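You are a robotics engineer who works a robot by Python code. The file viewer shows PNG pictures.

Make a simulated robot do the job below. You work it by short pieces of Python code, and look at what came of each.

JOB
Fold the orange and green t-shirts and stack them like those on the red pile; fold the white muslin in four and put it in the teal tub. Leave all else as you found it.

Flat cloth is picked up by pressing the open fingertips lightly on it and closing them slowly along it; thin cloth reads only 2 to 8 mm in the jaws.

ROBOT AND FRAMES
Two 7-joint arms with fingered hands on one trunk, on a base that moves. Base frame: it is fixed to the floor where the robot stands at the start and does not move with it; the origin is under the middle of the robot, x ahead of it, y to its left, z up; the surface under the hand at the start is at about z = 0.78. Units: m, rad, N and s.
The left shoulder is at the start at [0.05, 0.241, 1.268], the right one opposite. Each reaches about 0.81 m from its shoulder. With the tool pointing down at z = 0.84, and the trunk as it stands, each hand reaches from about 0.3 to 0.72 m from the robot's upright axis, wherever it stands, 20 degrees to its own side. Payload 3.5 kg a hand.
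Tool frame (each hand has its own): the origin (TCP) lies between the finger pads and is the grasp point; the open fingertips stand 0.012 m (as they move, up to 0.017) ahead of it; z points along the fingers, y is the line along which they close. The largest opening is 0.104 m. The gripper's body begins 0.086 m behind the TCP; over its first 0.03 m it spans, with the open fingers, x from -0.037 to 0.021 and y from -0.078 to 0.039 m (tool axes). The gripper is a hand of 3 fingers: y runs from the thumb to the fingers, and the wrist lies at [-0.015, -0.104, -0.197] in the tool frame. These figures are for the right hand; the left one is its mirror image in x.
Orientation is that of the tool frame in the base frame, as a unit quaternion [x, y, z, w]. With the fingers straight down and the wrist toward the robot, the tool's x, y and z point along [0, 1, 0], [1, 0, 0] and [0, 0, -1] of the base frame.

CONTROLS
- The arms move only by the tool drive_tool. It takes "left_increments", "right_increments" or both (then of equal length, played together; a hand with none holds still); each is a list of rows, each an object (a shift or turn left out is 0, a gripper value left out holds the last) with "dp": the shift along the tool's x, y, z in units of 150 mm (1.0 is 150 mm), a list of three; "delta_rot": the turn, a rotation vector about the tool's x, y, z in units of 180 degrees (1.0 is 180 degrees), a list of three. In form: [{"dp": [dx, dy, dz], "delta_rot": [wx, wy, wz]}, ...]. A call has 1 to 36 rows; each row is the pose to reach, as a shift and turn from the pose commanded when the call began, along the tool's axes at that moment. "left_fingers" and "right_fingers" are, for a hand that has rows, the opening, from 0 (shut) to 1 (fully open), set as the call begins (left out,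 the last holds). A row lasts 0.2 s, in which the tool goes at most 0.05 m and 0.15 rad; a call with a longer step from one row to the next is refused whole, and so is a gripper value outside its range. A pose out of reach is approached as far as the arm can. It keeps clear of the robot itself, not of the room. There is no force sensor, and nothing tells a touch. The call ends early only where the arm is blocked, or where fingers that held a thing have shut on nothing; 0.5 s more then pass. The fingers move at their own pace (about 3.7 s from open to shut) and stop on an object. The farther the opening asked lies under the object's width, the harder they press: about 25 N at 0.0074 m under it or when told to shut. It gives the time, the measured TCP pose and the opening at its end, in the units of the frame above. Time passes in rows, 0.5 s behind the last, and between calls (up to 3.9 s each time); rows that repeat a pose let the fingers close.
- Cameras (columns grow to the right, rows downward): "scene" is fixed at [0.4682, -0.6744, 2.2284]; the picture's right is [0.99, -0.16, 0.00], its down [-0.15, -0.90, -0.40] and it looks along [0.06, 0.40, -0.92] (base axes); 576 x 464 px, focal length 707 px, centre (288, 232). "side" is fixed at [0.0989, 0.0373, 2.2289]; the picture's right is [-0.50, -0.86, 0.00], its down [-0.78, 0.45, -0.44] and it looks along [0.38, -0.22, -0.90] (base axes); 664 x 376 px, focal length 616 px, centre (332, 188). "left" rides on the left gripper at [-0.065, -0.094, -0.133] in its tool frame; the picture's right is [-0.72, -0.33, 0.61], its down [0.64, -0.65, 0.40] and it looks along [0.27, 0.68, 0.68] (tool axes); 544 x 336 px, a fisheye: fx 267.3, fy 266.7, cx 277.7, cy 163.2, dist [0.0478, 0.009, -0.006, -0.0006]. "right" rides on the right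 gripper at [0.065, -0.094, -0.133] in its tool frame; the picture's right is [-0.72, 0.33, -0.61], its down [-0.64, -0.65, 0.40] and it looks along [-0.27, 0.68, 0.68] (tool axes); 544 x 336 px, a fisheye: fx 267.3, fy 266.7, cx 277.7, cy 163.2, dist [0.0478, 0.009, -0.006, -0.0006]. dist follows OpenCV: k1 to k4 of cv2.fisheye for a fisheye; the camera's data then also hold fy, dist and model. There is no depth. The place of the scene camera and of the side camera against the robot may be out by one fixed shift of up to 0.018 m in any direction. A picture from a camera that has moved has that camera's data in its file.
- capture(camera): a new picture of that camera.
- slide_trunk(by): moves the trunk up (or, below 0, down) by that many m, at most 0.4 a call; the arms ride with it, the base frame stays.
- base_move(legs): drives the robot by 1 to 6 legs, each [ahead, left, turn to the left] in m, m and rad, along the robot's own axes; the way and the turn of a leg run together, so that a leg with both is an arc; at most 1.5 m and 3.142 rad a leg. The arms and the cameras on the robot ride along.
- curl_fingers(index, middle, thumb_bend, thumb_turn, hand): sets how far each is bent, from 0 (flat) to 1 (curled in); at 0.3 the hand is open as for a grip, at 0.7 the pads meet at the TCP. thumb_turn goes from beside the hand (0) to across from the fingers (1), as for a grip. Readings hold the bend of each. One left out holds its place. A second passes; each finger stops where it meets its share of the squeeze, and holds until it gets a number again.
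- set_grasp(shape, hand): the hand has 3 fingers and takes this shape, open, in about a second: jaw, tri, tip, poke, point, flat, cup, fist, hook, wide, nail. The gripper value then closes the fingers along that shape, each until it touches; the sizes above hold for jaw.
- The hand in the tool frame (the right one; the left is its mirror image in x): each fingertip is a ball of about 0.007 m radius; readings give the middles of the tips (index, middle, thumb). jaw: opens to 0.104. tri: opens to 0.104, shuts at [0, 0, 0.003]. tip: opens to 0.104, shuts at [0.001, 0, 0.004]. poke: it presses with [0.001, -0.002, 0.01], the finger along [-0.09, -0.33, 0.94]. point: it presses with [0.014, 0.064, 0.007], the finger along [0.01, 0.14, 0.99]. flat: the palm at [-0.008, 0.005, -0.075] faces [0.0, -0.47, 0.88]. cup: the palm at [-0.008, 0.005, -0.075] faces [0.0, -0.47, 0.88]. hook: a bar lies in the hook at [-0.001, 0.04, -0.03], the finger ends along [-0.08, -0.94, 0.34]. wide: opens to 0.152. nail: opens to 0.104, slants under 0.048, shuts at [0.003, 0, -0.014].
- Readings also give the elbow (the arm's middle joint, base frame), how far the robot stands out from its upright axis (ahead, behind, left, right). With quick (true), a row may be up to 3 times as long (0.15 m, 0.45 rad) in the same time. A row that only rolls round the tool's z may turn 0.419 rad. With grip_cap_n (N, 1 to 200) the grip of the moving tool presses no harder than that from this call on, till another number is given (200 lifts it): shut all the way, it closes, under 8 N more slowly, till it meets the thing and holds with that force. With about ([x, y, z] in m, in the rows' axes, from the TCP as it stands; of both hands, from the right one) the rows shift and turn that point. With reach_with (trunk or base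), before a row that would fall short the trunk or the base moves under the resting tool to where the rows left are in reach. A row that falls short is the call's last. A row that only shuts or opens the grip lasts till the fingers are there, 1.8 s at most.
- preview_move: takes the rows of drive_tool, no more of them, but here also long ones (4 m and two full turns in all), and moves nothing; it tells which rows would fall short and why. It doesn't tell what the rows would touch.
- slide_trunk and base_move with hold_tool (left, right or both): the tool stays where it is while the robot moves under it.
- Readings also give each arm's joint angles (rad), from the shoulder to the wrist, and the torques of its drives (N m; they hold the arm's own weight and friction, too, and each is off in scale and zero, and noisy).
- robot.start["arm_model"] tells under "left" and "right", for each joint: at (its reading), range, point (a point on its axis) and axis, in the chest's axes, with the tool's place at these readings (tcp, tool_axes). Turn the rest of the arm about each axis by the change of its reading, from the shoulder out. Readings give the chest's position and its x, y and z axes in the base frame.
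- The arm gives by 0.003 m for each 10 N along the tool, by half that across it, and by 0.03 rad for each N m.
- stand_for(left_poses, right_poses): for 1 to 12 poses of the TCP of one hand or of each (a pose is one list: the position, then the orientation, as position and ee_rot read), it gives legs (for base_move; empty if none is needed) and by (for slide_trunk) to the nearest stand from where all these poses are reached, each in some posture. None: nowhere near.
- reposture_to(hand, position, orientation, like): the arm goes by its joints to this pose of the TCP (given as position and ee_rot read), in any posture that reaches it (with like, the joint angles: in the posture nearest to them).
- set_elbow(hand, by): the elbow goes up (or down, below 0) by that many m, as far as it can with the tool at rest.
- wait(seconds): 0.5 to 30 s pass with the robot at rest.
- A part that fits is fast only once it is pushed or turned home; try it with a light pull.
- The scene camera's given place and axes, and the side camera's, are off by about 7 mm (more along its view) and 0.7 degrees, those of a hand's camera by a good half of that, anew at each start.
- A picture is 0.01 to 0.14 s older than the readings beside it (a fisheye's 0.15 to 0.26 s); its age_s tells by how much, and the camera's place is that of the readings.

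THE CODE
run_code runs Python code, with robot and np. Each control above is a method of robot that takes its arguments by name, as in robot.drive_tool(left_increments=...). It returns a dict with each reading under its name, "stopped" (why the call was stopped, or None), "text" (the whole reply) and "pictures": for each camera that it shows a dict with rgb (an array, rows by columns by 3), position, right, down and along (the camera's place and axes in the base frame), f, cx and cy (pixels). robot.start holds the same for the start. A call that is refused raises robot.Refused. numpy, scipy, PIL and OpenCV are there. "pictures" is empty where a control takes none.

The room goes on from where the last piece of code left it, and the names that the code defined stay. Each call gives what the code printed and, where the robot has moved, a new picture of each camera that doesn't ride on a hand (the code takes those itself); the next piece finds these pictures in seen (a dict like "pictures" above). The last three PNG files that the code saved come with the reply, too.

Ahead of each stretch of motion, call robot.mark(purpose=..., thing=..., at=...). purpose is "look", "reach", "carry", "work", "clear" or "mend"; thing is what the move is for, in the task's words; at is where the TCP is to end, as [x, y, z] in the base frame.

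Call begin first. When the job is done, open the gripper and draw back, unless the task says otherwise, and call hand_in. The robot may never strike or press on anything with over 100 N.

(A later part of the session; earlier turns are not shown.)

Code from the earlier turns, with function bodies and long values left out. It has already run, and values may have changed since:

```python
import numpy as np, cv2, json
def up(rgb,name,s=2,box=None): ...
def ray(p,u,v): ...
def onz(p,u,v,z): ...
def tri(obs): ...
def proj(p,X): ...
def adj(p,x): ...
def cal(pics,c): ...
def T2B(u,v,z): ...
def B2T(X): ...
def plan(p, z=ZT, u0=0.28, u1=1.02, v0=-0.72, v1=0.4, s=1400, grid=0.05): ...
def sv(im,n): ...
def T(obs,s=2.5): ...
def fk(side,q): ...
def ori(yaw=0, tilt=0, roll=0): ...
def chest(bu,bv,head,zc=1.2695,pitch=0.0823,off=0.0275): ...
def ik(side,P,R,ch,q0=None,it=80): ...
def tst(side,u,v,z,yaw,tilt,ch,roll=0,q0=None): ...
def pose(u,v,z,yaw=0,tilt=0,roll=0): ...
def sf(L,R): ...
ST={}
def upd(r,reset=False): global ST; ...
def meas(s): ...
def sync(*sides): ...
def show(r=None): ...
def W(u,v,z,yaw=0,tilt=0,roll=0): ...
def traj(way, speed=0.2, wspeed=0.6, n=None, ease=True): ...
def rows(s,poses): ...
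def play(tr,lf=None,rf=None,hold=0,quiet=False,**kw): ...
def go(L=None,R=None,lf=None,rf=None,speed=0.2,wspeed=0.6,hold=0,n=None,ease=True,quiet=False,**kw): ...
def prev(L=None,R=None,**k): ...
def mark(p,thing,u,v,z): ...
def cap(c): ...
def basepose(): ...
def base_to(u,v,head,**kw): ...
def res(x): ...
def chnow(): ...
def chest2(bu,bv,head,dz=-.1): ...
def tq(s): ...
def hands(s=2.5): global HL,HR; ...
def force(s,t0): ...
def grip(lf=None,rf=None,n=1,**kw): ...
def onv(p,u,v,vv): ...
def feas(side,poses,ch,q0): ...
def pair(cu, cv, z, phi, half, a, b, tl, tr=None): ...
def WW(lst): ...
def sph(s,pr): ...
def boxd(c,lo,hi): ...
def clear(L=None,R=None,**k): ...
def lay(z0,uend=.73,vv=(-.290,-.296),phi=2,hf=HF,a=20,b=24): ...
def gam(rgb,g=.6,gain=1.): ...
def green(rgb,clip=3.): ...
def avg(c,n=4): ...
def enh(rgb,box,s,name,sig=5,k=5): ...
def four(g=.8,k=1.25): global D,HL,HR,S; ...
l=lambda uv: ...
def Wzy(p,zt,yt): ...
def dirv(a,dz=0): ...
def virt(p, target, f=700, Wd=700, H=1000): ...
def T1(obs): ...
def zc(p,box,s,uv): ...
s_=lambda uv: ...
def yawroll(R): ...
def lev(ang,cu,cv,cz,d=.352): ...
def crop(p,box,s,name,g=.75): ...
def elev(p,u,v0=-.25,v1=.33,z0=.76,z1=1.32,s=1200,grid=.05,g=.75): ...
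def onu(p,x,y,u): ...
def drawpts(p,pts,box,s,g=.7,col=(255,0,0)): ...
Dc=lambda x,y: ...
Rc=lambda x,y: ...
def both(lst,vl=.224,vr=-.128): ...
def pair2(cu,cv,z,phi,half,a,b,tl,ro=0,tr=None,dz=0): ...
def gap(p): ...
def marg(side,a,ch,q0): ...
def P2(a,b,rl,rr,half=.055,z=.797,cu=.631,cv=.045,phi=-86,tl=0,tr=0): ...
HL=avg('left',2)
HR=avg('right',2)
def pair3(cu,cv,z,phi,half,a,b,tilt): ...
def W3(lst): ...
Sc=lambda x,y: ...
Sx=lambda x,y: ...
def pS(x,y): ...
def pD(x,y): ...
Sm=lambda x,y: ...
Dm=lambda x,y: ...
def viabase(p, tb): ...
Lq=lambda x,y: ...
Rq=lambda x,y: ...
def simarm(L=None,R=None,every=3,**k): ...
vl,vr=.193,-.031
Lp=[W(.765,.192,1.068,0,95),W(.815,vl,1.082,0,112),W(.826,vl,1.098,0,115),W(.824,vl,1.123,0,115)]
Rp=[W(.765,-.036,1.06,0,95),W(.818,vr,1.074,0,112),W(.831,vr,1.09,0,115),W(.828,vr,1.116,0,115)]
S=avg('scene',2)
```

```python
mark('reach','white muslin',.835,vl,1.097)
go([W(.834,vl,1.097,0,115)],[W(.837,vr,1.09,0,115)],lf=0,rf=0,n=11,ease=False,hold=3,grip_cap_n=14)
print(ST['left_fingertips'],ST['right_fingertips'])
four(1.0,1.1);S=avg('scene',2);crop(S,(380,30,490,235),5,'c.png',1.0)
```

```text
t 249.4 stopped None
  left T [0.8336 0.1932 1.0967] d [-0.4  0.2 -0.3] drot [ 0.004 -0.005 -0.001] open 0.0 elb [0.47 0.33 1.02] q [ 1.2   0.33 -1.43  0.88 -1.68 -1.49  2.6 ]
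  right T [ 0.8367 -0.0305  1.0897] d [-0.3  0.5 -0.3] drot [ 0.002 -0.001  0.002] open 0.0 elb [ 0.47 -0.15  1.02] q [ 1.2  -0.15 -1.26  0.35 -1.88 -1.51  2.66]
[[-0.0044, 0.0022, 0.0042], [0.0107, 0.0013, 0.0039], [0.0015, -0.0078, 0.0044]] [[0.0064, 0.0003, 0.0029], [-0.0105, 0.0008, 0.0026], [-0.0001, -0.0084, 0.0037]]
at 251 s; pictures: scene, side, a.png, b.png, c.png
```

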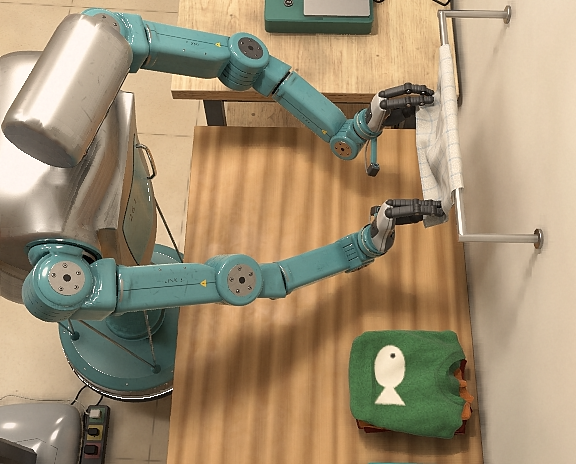

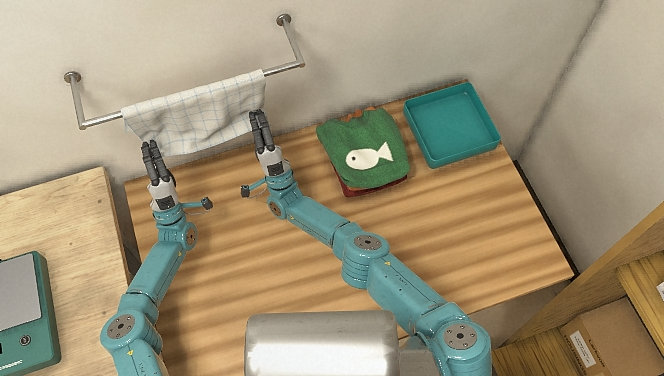

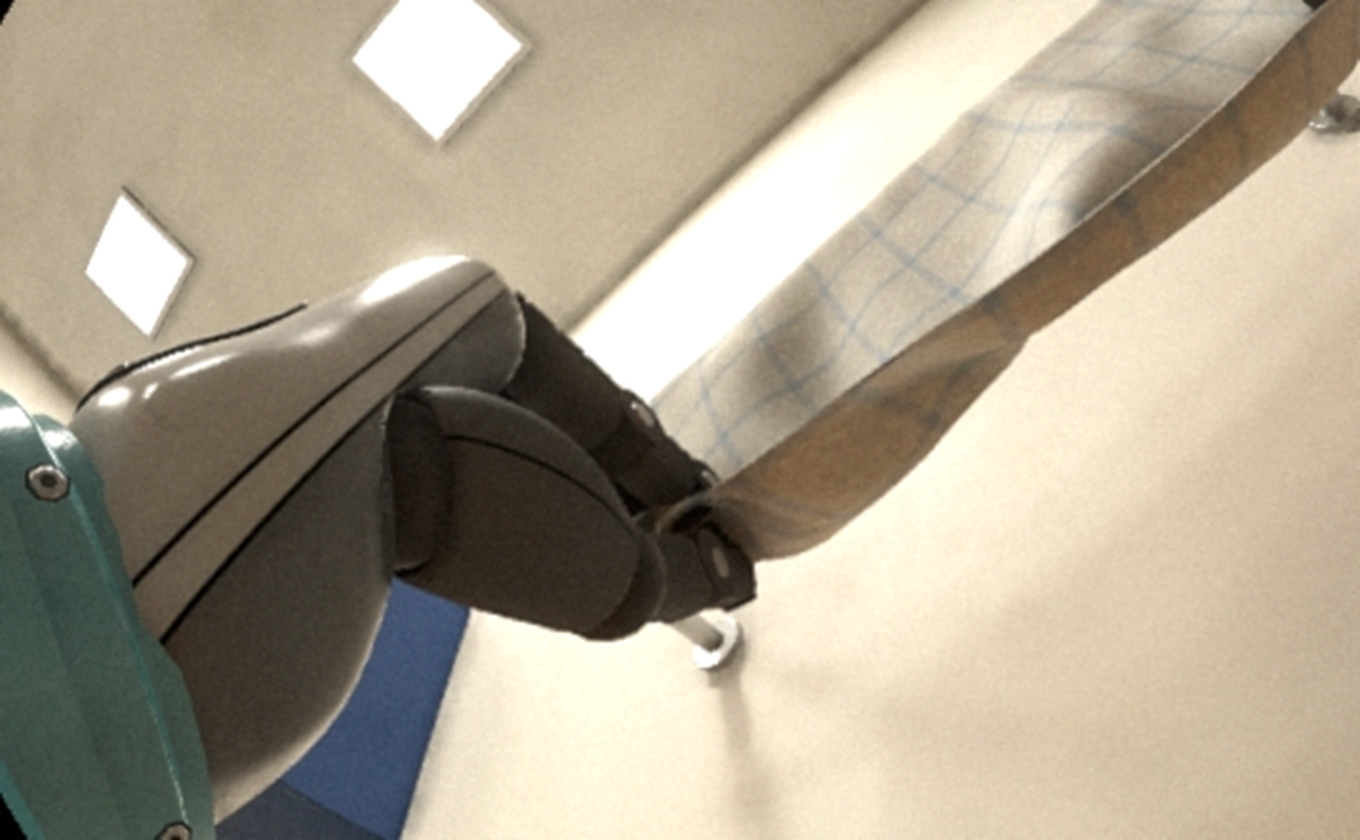

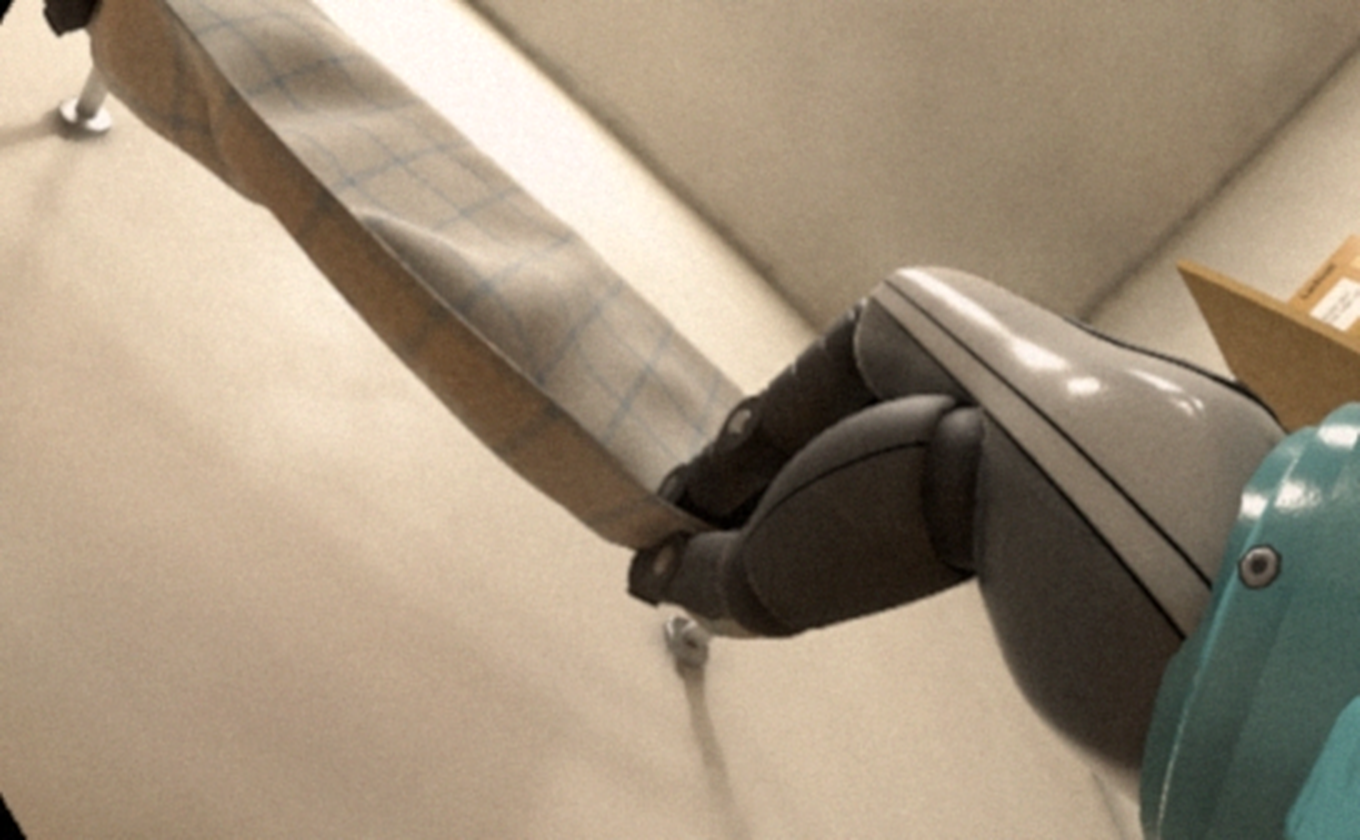

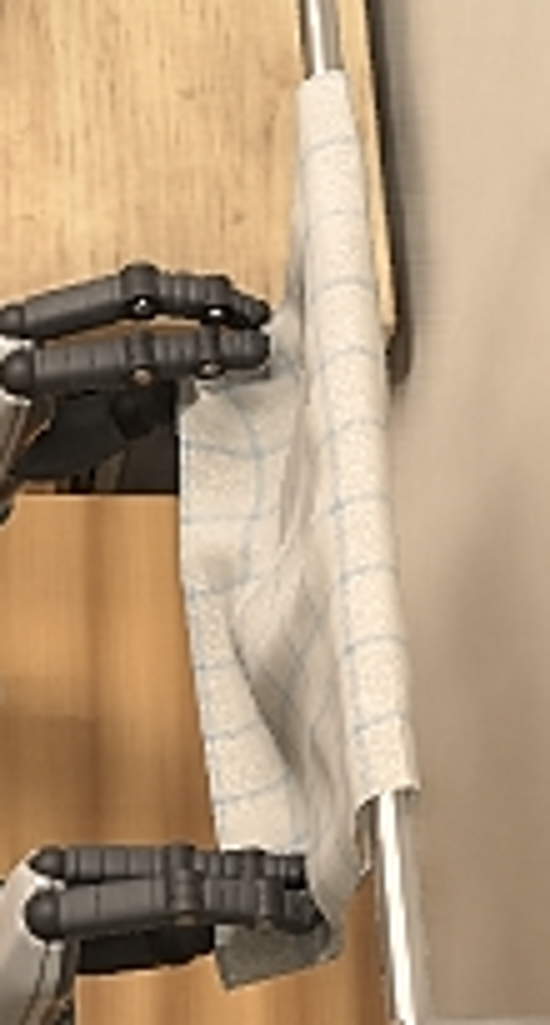

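```python
ch=chnow();QL=[1.7,.9,-1.6,2.,.9,-1.3,1.2];QR=[1.6,.7,-1.5,2.,.9,-1.4,1.3]
def chk(ps):
    o=[];q={'left':QL,'right':QR}
    for p in ps:
        t_=''
        for s,a in zip(('left','right'),p):
            e,m,qq,pts=marg(s,tuple(a)+((0,) if len(a)==5 else ()),ch,q[s]);q[s]=qq;t_+='%s %.3f m%.2f q4 %.2f  '%(s[0],e,m,qq[3])
        o.append(t_)
    print('   '+'\n   '.join(o))
for phi,c0 in((-25,(.585,.03)),(-35,(.59,.03)),(-35,(.61,.0))):
    f=dirv(phi)[:2];n=dirv(phi+90)[:2];c0=np.array(c0);print(phi,c0)
    P=lambda a,z,t,b=0,h=.112:pair(*(c0+a*f+b*n),z,phi,h,0,0,t)
    chk([P(0,1.04,-5),P(.14,.90,25),P(.032,.80,35)])
    Q=lambda b,z,t:pair(*(c0+.066*f+b*n),z,phi+90,.048,26,26,t)
    print('   2nd',gap(Q(0,.8,0)));chk([Q(-.12,.792,0),Q(0,.90,0),Q(.12,.80,0)])
```

```text
-25 [0.585 0.03 ]
   l 0.000 m0.53 q4 1.98  r 0.000 m0.16 q4 2.23  
   l 0.000 m0.81 q4 1.70  r 0.000 m0.20 q4 2.05  
   l 0.000 m0.62 q4 1.89  r 0.000 m0.06 q4 1.94  
   2nd 0.015438239061128928
   l 0.000 m0.08 q4 1.26  r 0.000 m0.95 q4 1.42  
   l 0.000 m0.08 q4 1.72  r 0.000 m0.78 q4 1.22  
   l 0.000 m0.37 q4 1.68  r 0.028 m0.02 q4 0.05  
-35 [0.59 0.03]
   l 0.000 m0.67 q4 1.85  r 0.000 m0.13 q4 2.19  
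   l 0.000 m0.91 q4 1.56  r 0.000 m0.11 q4 2.06  
   l 0.000 m0.75 q4 1.77  r 0.055 m0.02 q4 1.84  
   2nd 0.015438239061128796
   l 0.000 m0.14 q4 1.45  r 0.000 m0.88 q4 1.63  
   l 0.000 m0.14 q4 1.78  r 0.000 m0.89 q4 1.39  
   l 0.000 m0.48 q4 1.63  r 0.014 m0.02 q4 0.05  
-35 [0.61 0.  ]
   l 0.000 m0.77 q4 1.72  r 0.000 m0.13 q4 2.20  
   l 0.000 m0.79 q4 1.41  r 0.000 m0.14 q4 2.04  
   l 0.000 m0.84 q4 1.67  r 0.077 m0.02 q4 1.89  
   2nd 0.0154382390611289
   l 0.000 m0.05 q4 1.23  r 0.000 m0.94 q4 1.52  
   l 0.000 m0.16 q4 1.60  r 0.000 m0.91 q4 1.29  
   l 0.000 m0.49 q4 1.47  r 0.025 m0.05 q4 0.09
at 251 s; pictures: none, as the robot has not moved
```

```python
for u0 in(.56,.58):
    print(u0);P=lambda a,z,t:pair(u0+a,.035,z,0,.112,0,0,t)
    chk([P(0,1.04,-8),P(.14,.90,25),P(.032,.80,35)])
    Q=lambda v,z:((u0+.118,v,z,-82,0),(u0+.02,v,z,82,0))
    print('  2nd',gap(Q(0,.8)));chk([Q(.155,.792),Q(.035,.9),Q(-.085,.8)])
lst=[pair(.78,.078,1.10,0,.112,0,0,92),pair(.72,.066,1.112,0,.112,0,0,60),pair(.655,.05,1.11,0,.112,0,0,30),pair(.59,.036,1.09,0,.112,0,0,3)]
Lp,Rp=WW(lst);clear(Lp,Rp);prev(Lp,Rp);simarm(Lp,Rp,3)
```

```text
0.56
   l 0.000 m0.26 q4 2.26  r 0.000 m0.31 q4 2.21  
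   l 0.000 m0.47 q4 2.05  r 0.000 m0.51 q4 2.00  
   l 0.000 m0.40 q4 2.11  r 0.000 m0.39 q4 2.07  
  2nd 0.03139139547929609
   l 0.000 m0.92 q4 1.28  r 0.000 m0.44 q4 1.33  
   l 0.000 m0.81 q4 1.36  r 0.000 m0.71 q4 1.80  
   l 0.000 m0.37 q4 0.86  r 0.000 m0.72 q4 1.79  
0.58
   l 0.000 m0.33 q4 2.18  r 0.000 m0.36 q4 2.13  
   l 0.000 m0.54 q4 1.97  r 0.000 m0.59 q4 1.92  
   l 0.000 m0.45 q4 2.06  r 0.000 m0.44 q4 2.02  
  2nd 0.03139139547929609
   l 0.000 m0.89 q4 1.15  r 0.000 m0.42 q4 1.23  
   l 0.000 m0.76 q4 1.23  r 0.000 m0.80 q4 1.71  
   l 0.000 m0.28 q4 0.64  r 0.000 m0.81 q4 1.70  
18 {'hands': (0.042, 17), 'l muslin': (-0.016, 0), 'r muslin': (-0.018, 0)}
18 rows: every row is in reach
left fingertips at the last pose, as now bent (base frame): [[0.609, 0.035, 1.086], [0.61, 0.05, 1.086], [0.601, 0.043, 1.085]]
right fingertips at the last pose, as now bent (base frame): [[0.569, -0.175, 1.086], [0.566, -0.192, 1.087], [0.559, -0.18, 1.086]]
left 0.0 [ 1.04  0.59 -1.24  1.56 -1.5  -1.19  2.15] elb [0.42 0.41 1.01] wr [0.61 0.21 0.97]
left 0.0 [ 0.92  0.7  -1.03  2.02 -0.96 -1.05  1.58] elb [0.39 0.43 1.  ] wr [0.54 0.2  1.04]
left 0.0 [ 0.98  0.69 -0.89  2.28 -0.35 -1.3   1.13] elb [0.4  0.43 1.01] wr [0.5  0.19 1.12]
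left 0.0001 [ 1.14  0.59 -0.8   2.37  0.12 -1.7   0.96] elb [0.44 0.41 1.04] wr [0.47 0.18 1.2 ]
left 0.0001 [ 1.57  0.67 -1.03  2.32  0.74 -1.87  1.27] elb [0.46 0.43 1.14] wr [0.47 0.17 1.26]
left 0.0 [ 2.01  0.73 -1.43  2.25  1.24 -1.65  1.49] elb [0.44 0.44 1.24] wr [0.48 0.16 1.28]
right 0.0 [ 1.02  0.25 -1.19  1.38 -1.58 -1.17  2.  ] elb [ 0.44 -0.27  0.98] wr [ 0.62 -0.05  0.96]
right 0.0 [ 0.88  0.3  -0.99  1.87 -1.07 -1.06  1.36] elb [ 0.42 -0.29  0.96] wr [ 0.54 -0.05  1.04]
right 0.0 [ 0.88  0.24 -0.85  2.14 -0.56 -1.33  0.87] elb [ 0.42 -0.27  0.96] wr [ 0.5  -0.06  1.12]
right 0.0001 [ 0.94  0.08 -0.67  2.26 -0.28 -1.76  0.57] elb [ 0.44 -0.23  0.97] wr [ 0.47 -0.07  1.2 ]
right 0.068 [ 1.01 -0.14 -0.47  2.25 -0.23 -1.99  0.32] elb [ 0.45 -0.17  0.99] wr [ 0.46 -0.08  1.26]
right 0.1835 [ 1.02 -0.38 -0.19  2.23 -0.87 -1.99 -0.39] elb [ 0.44 -0.1   1.01] wr [ 0.48 -0.12  1.28]
at 251 s; pictures: scene, side
```

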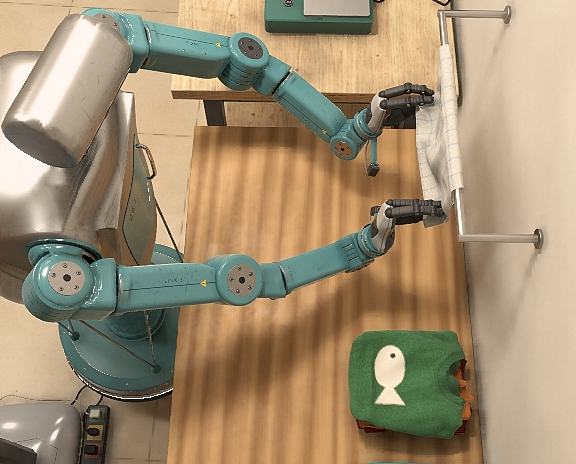

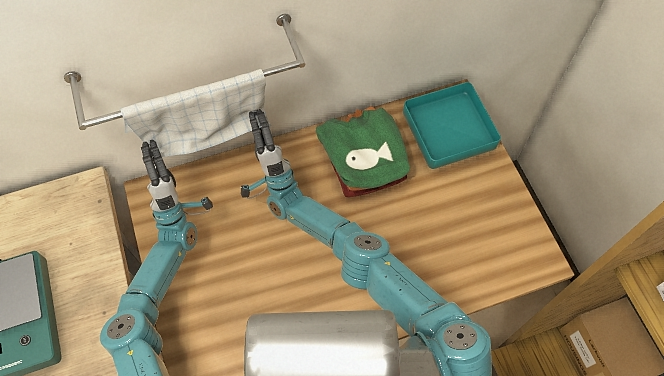

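```python
lst=[pair(.78,.078,1.10,0,.112,0,0,92),pair(.72,.066,1.112,0,.112,0,0,60),pair(.655,.05,1.11,0,.112,0,0,30),pair(.575,.036,1.075,0,.112,0,0,-2)]
Lp,Rp=WW(lst);prev(Lp,Rp)
mark('carry','white muslin',.575,-.076,1.075)
go(Lp,Rp,speed=.1,wspeed=.5)
print(ST['left_fingertips'],ST['right_fingertips'])
four(1.0,1.1);S=avg('scene',2);D=avg('side',2);crop(S,(230,60,420,330),4,'c.png',1.0)
```

```text
19 rows: every row is in reach
left fingertips at the last pose, as now bent (base frame): [[0.594, 0.038, 1.071], [0.595, 0.053, 1.071], [0.586, 0.045, 1.071]]
right fingertips at the last pose, as now bent (base frame): [[0.554, -0.173, 1.071], [0.551, -0.189, 1.072], [0.544, -0.177, 1.071]]
t 256.4 stopped None
  left T [0.5748 0.1487 1.0745] d [-0.2  0.7 -0.5] drot [-0.002  0.001 -0.001] open 0.0 elb [0.46 0.43 1.18] q [ 1.73  0.67 -1.15  2.25  1.2  -1.87  1.42]
  right T [ 0.5753 -0.0758  1.0749] d [ 0.3  0.2 -0.1] drot [ 0.002 -0.     0.004] open 0.0 elb [ 0.49 -0.34  1.16] q [ 1.65  0.5  -1.07  2.19  1.12 -1.99  1.44]
[[-0.0039, 0.003, 0.0042], [0.0113, 0.0022, 0.0036], [0.0024, -0.0048, 0.0032]] [[0.0056, 0.001, 0.0039], [-0.0115, 0.0014, 0.0035], [-0.001, -0.007, 0.0046]]
at 259 s; pictures: scene, side, a.png, b.png, c.png
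```

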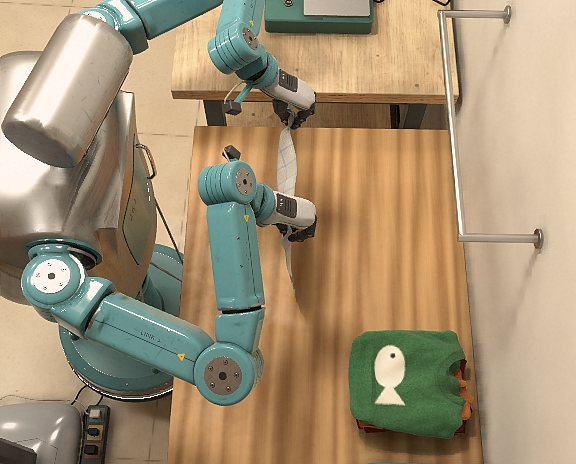

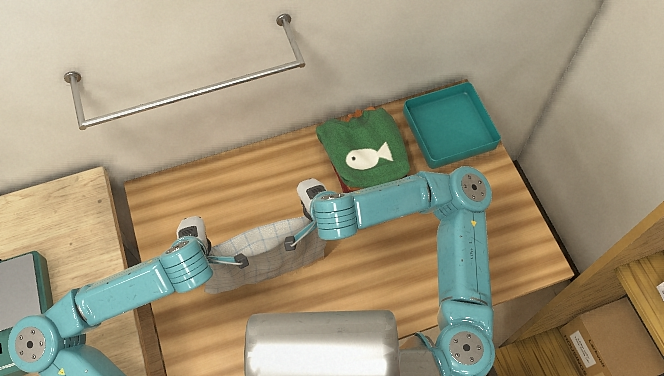

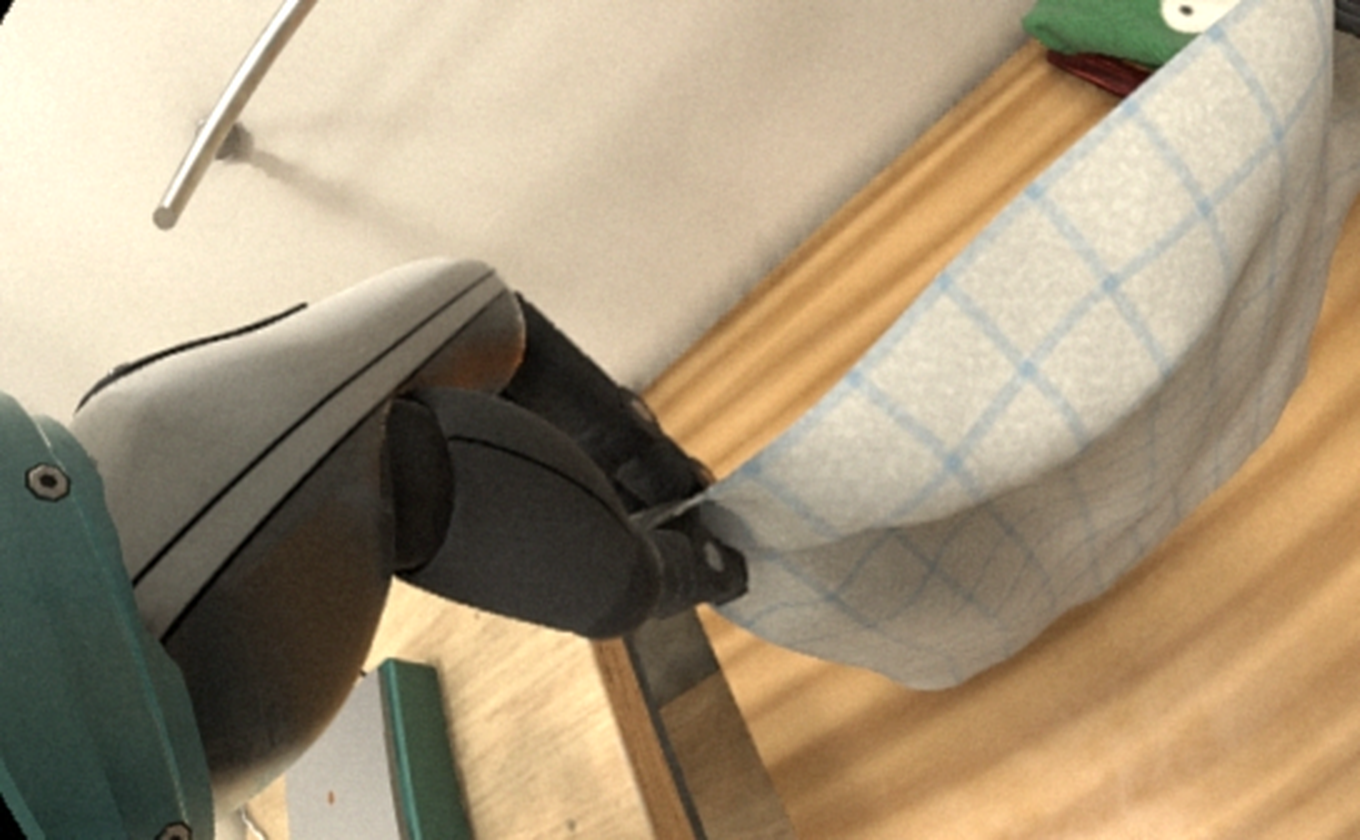

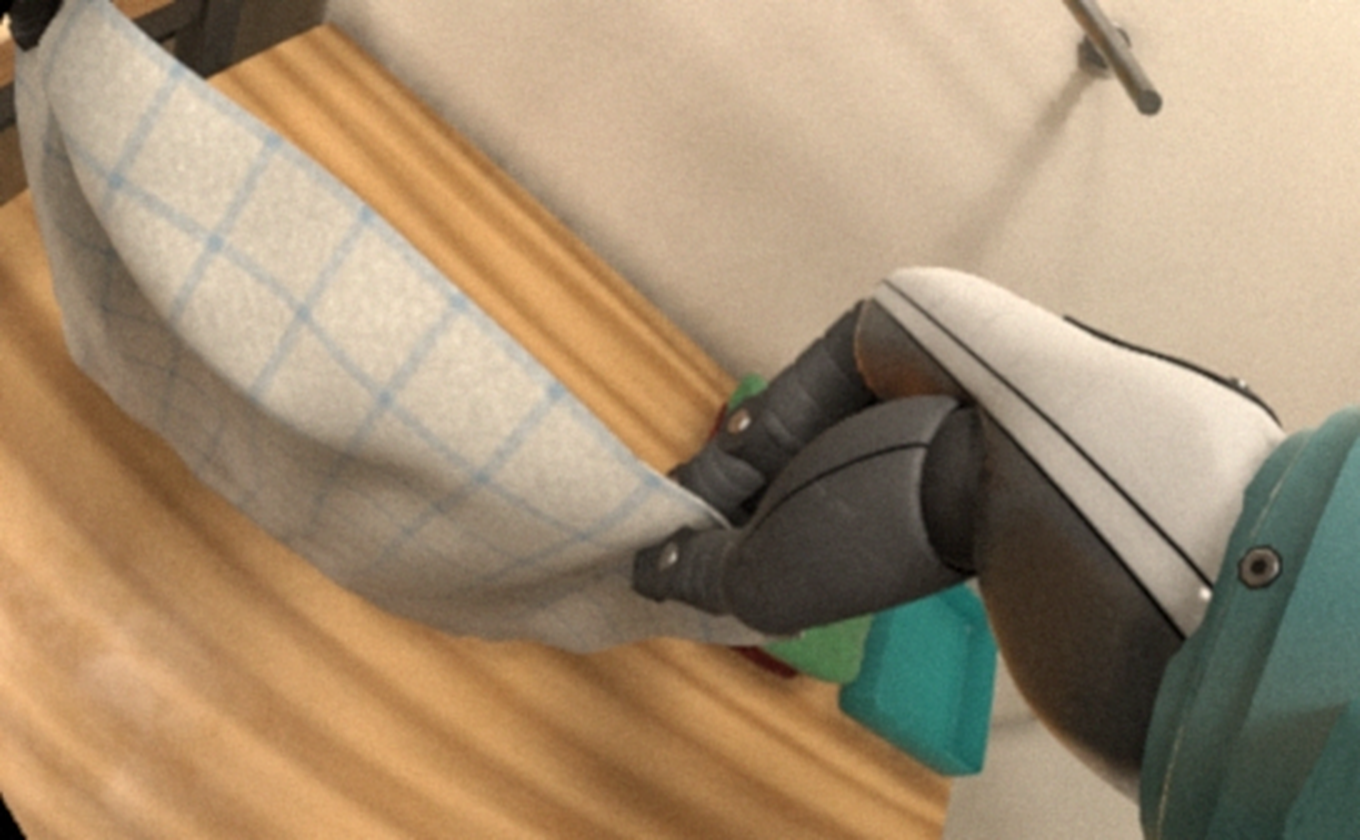

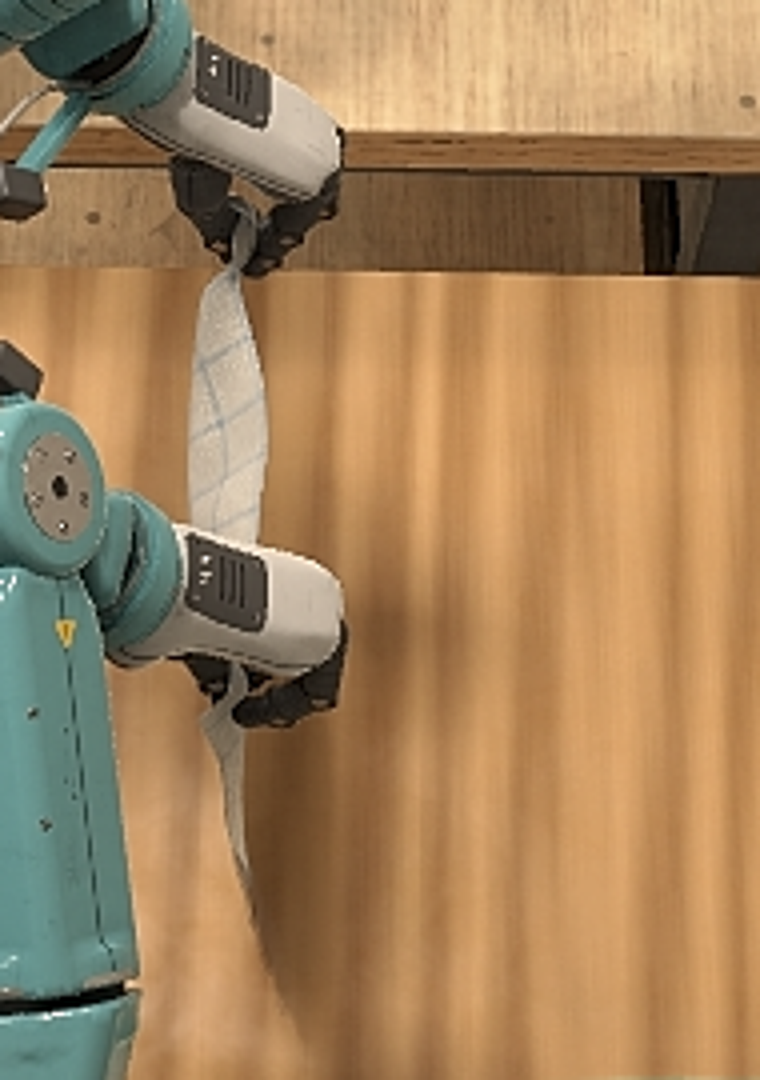

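```python
S=avg('scene',4);D=avg('side',4)
crop(D,(185,195,345,305),8,'a.png',1.0);sv(elev(D,.575,-.16,.22,.78,1.14,2600,.02,1.0),'b.png')
Lq=lambda x,y:(HL,x/2.5-.5,y/2.5-.5)
Rq=lambda x,y:(HR,x/2.5-.5,y/2.5-.5)
for n,a,b in[('e2',(856,378),(176,70)),('e3',(943,283),(271,142)),('e4',(1035,190),(366,212)),('e5',(1131,108),(458,299)),('e6',(1217,33),(553,393)),('n2',(951,464),(118,183)),('n3',(1028,369),(215,244))]:
    print(n,T1([Lq(*a),Rq(*b)]))
```

```text
e2 (array([0.5642, 0.0899, 1.1   ]), array([0.0006, 0.0006]))
e3 (array([0.5711, 0.0631, 1.0956]), array([0.0008, 0.0008]))
e4 (array([0.5724, 0.0347, 1.0975]), array([0.0003, 0.0003]))
e5 (array([0.57  , 0.0063, 1.0993]), array([0.0002, 0.0002]))
e6 (array([ 0.5673, -0.0222,  1.1007]), array([0.0006, 0.0006]))
n2 (array([0.5462, 0.0866, 1.0781]), array([0.0009, 0.0009]))
n3 (array([0.554 , 0.0601, 1.0745]), array([0.0005, 0.0005]))
at 259 s; pictures: a.png, b.png
```

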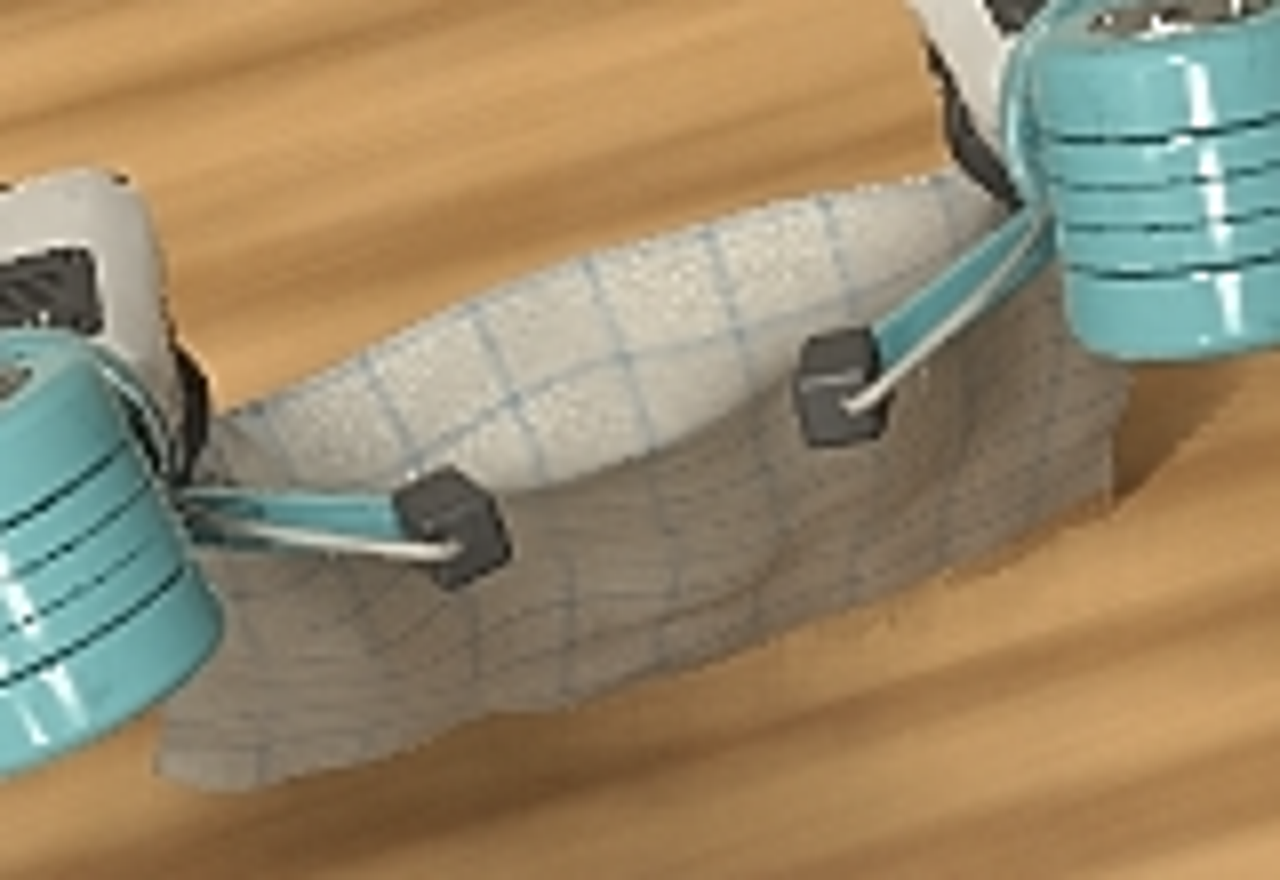

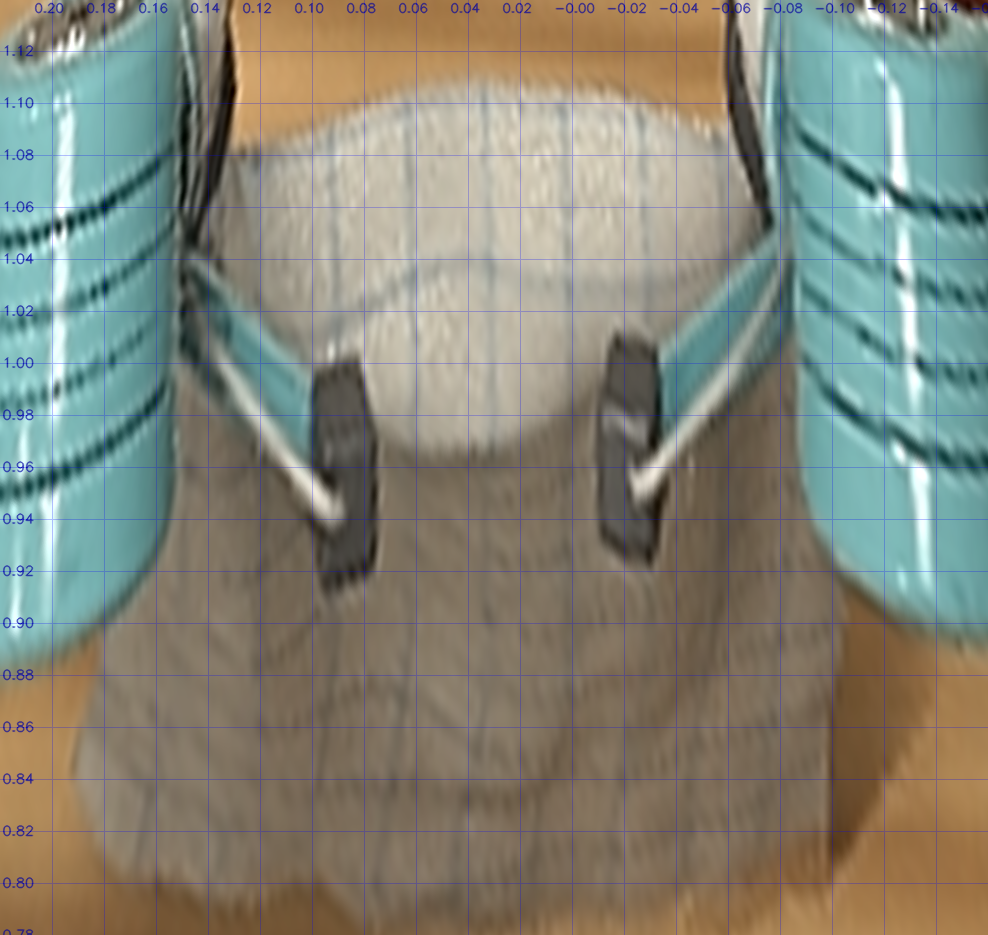

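```python
HM=.1135
lst=[pair(.572,.036,1.055,0,HM,0,0,-2),pair(.592,.036,1.027,0,HM,0,0,3),pair(.652,.036,.966,0,HM,0,0,12),pair(.718,.036,.90,0,HM,0,0,22)]
Lp,Rp=WW(lst);prev(Lp,Rp)
mark('work','white muslin',.718,-.078,.90)
go(Lp,Rp,speed=[.06,.08,.1,.1],grip_cap_n=10)
print(ST['left_fingertips'],ST['right_fingertips'])
four(1.0,1.1);S=avg('scene',3);D=avg('side',3)
sv(np.vstack([plan(S,.784,.50,.82,-.18,.26,2000,.02),plan(D,.784,.50,.82,-.18,.26,2000,.02)]),'c.png')
```

```text
7 rows: every row is in reach
left fingertips at the last pose, as now bent (base frame): [[0.737, 0.013, 0.897], [0.739, 0.028, 0.897], [0.73, 0.02, 0.895]]
right fingertips at the last pose, as now bent (base frame): [[0.696, -0.2, 0.896], [0.693, -0.217, 0.898], [0.687, -0.205, 0.893]]
t 262.1 stopped None
  left T [0.7182 0.1501 0.9   ] d [0.2 0.6 0. ] drot [-0.001  0.003  0.   ] open 0.0 elb [0.45 0.42 1.08] q [ 1.36  0.67 -1.55  1.96  0.19 -1.3   1.5 ]
  right T [ 0.7172 -0.0772  0.8993] d [-0.8  0.3 -0.7] drot [ 0.005 -0.005  0.002] open 0.0 elb [ 0.47 -0.36  1.08] q [ 1.4   0.56 -1.6   1.92  0.21 -1.36  1.55]
[[-0.0045, 0.0013, 0.0039], [0.0113, 0.0022, 0.0036], [0.0033, -0.0057, 0.0031]] [[0.0047, 0.0022, 0.0038], [-0.0104, 0.0009, 0.0046], [-0.0014, -0.0066, 0.0037]]
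at 262 s; pictures: scene, side, a.png, b.png, c.png
```

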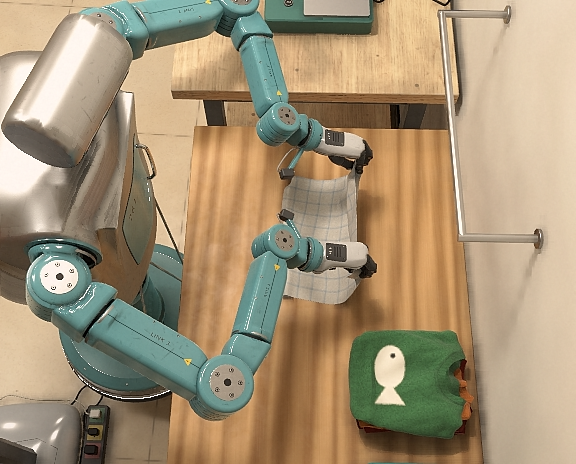

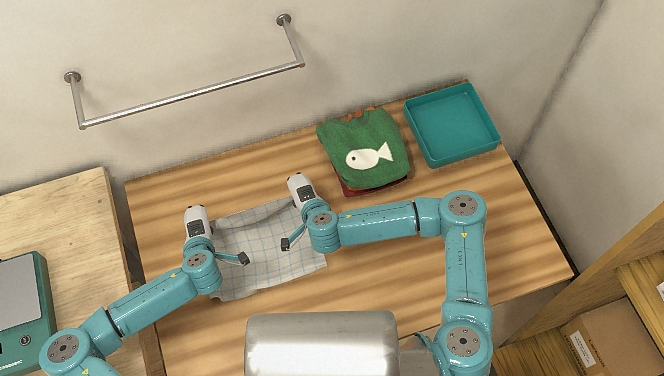

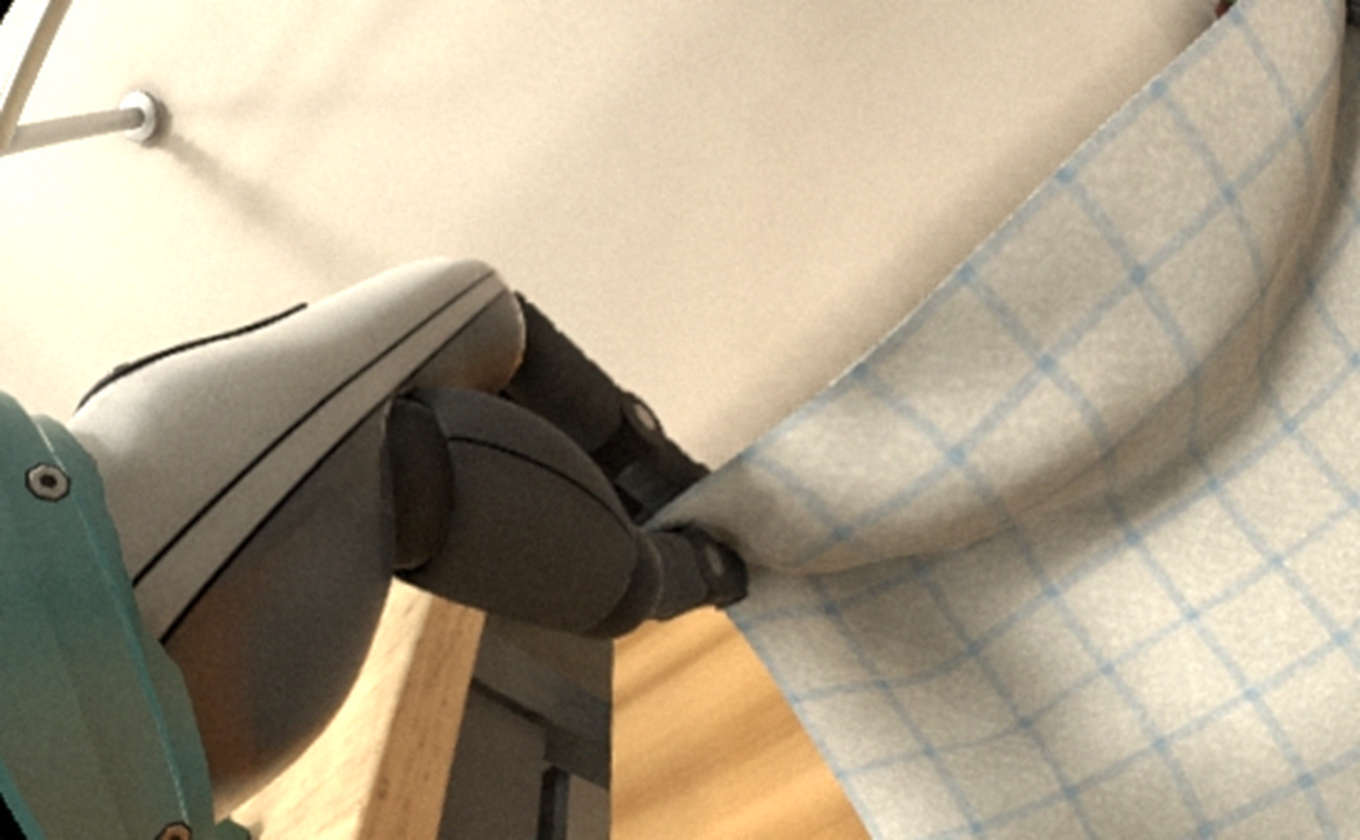

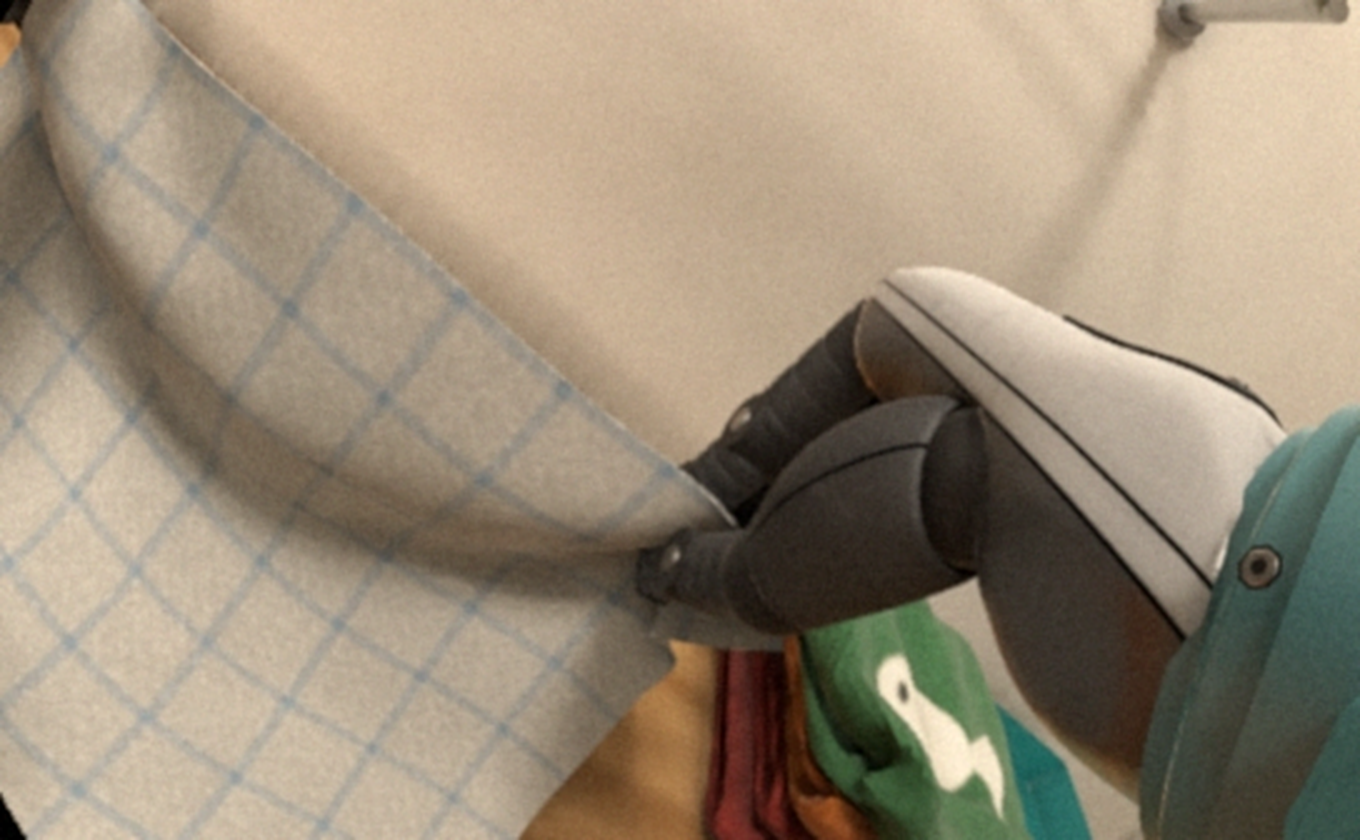

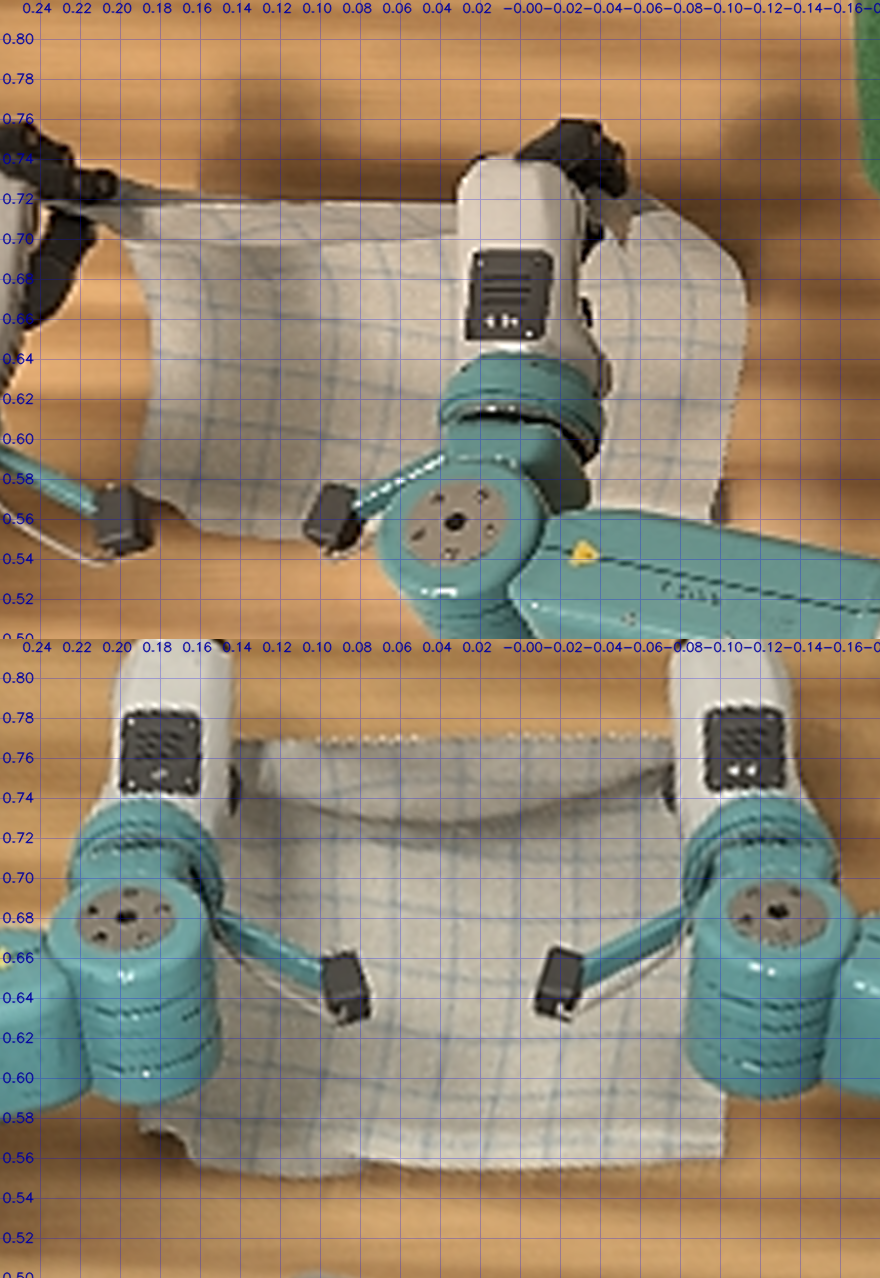

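```python
lst=[pair(.678,.038,.897,0,HM,0,0,27),pair(.632,.041,.853,0,HM,0,0,32),pair(.597,.043,.816,0,HM,0,0,35),pair(.584,.043,.801,0,HM,0,0,36)]
Lp,Rp=WW(lst);prev(Lp,Rp)
mark('work','white muslin',.584,-.07,.801)
go(Lp,Rp,speed=[.09,.09,.08,.05])
four(1.0,1.1);S=avg('scene',3);D=avg('side',3)
sv(np.vstack([plan(S,.785,.48,.76,-.18,.26,2200,.02),plan(D,.785,.48,.76,-.18,.26,2200,.02)]),'c.png')
```

```text
6 rows: every row is in reach
left fingertips at the last pose, as now bent (base frame): [[0.605, 0.043, 0.798], [0.609, 0.059, 0.799], [0.6, 0.052, 0.795]]
right fingertips at the last pose, as now bent (base frame): [[0.567, -0.17, 0.799], [0.563, -0.186, 0.798], [0.558, -0.176, 0.794]]
t 264.8 stopped None
  left T [0.5837 0.1566 0.8009] d [-0.3  0.1 -0.1] drot [0.003 0.    0.001] open 0.0 elb [0.38 0.44 0.99] q [ 0.97  0.72 -1.84  2.14 -0.63 -1.56  1.83]
  right T [ 0.5837 -0.07    0.801 ] d [-0.3  0.5  0. ] drot [0.001 0.    0.001] open 0.0 elb [ 0.42 -0.35  0.99] q [ 1.06  0.52 -1.94  2.07 -0.53 -1.7   1.87]
at 265 s; pictures: scene, side, a.png, b.png, c.png
```

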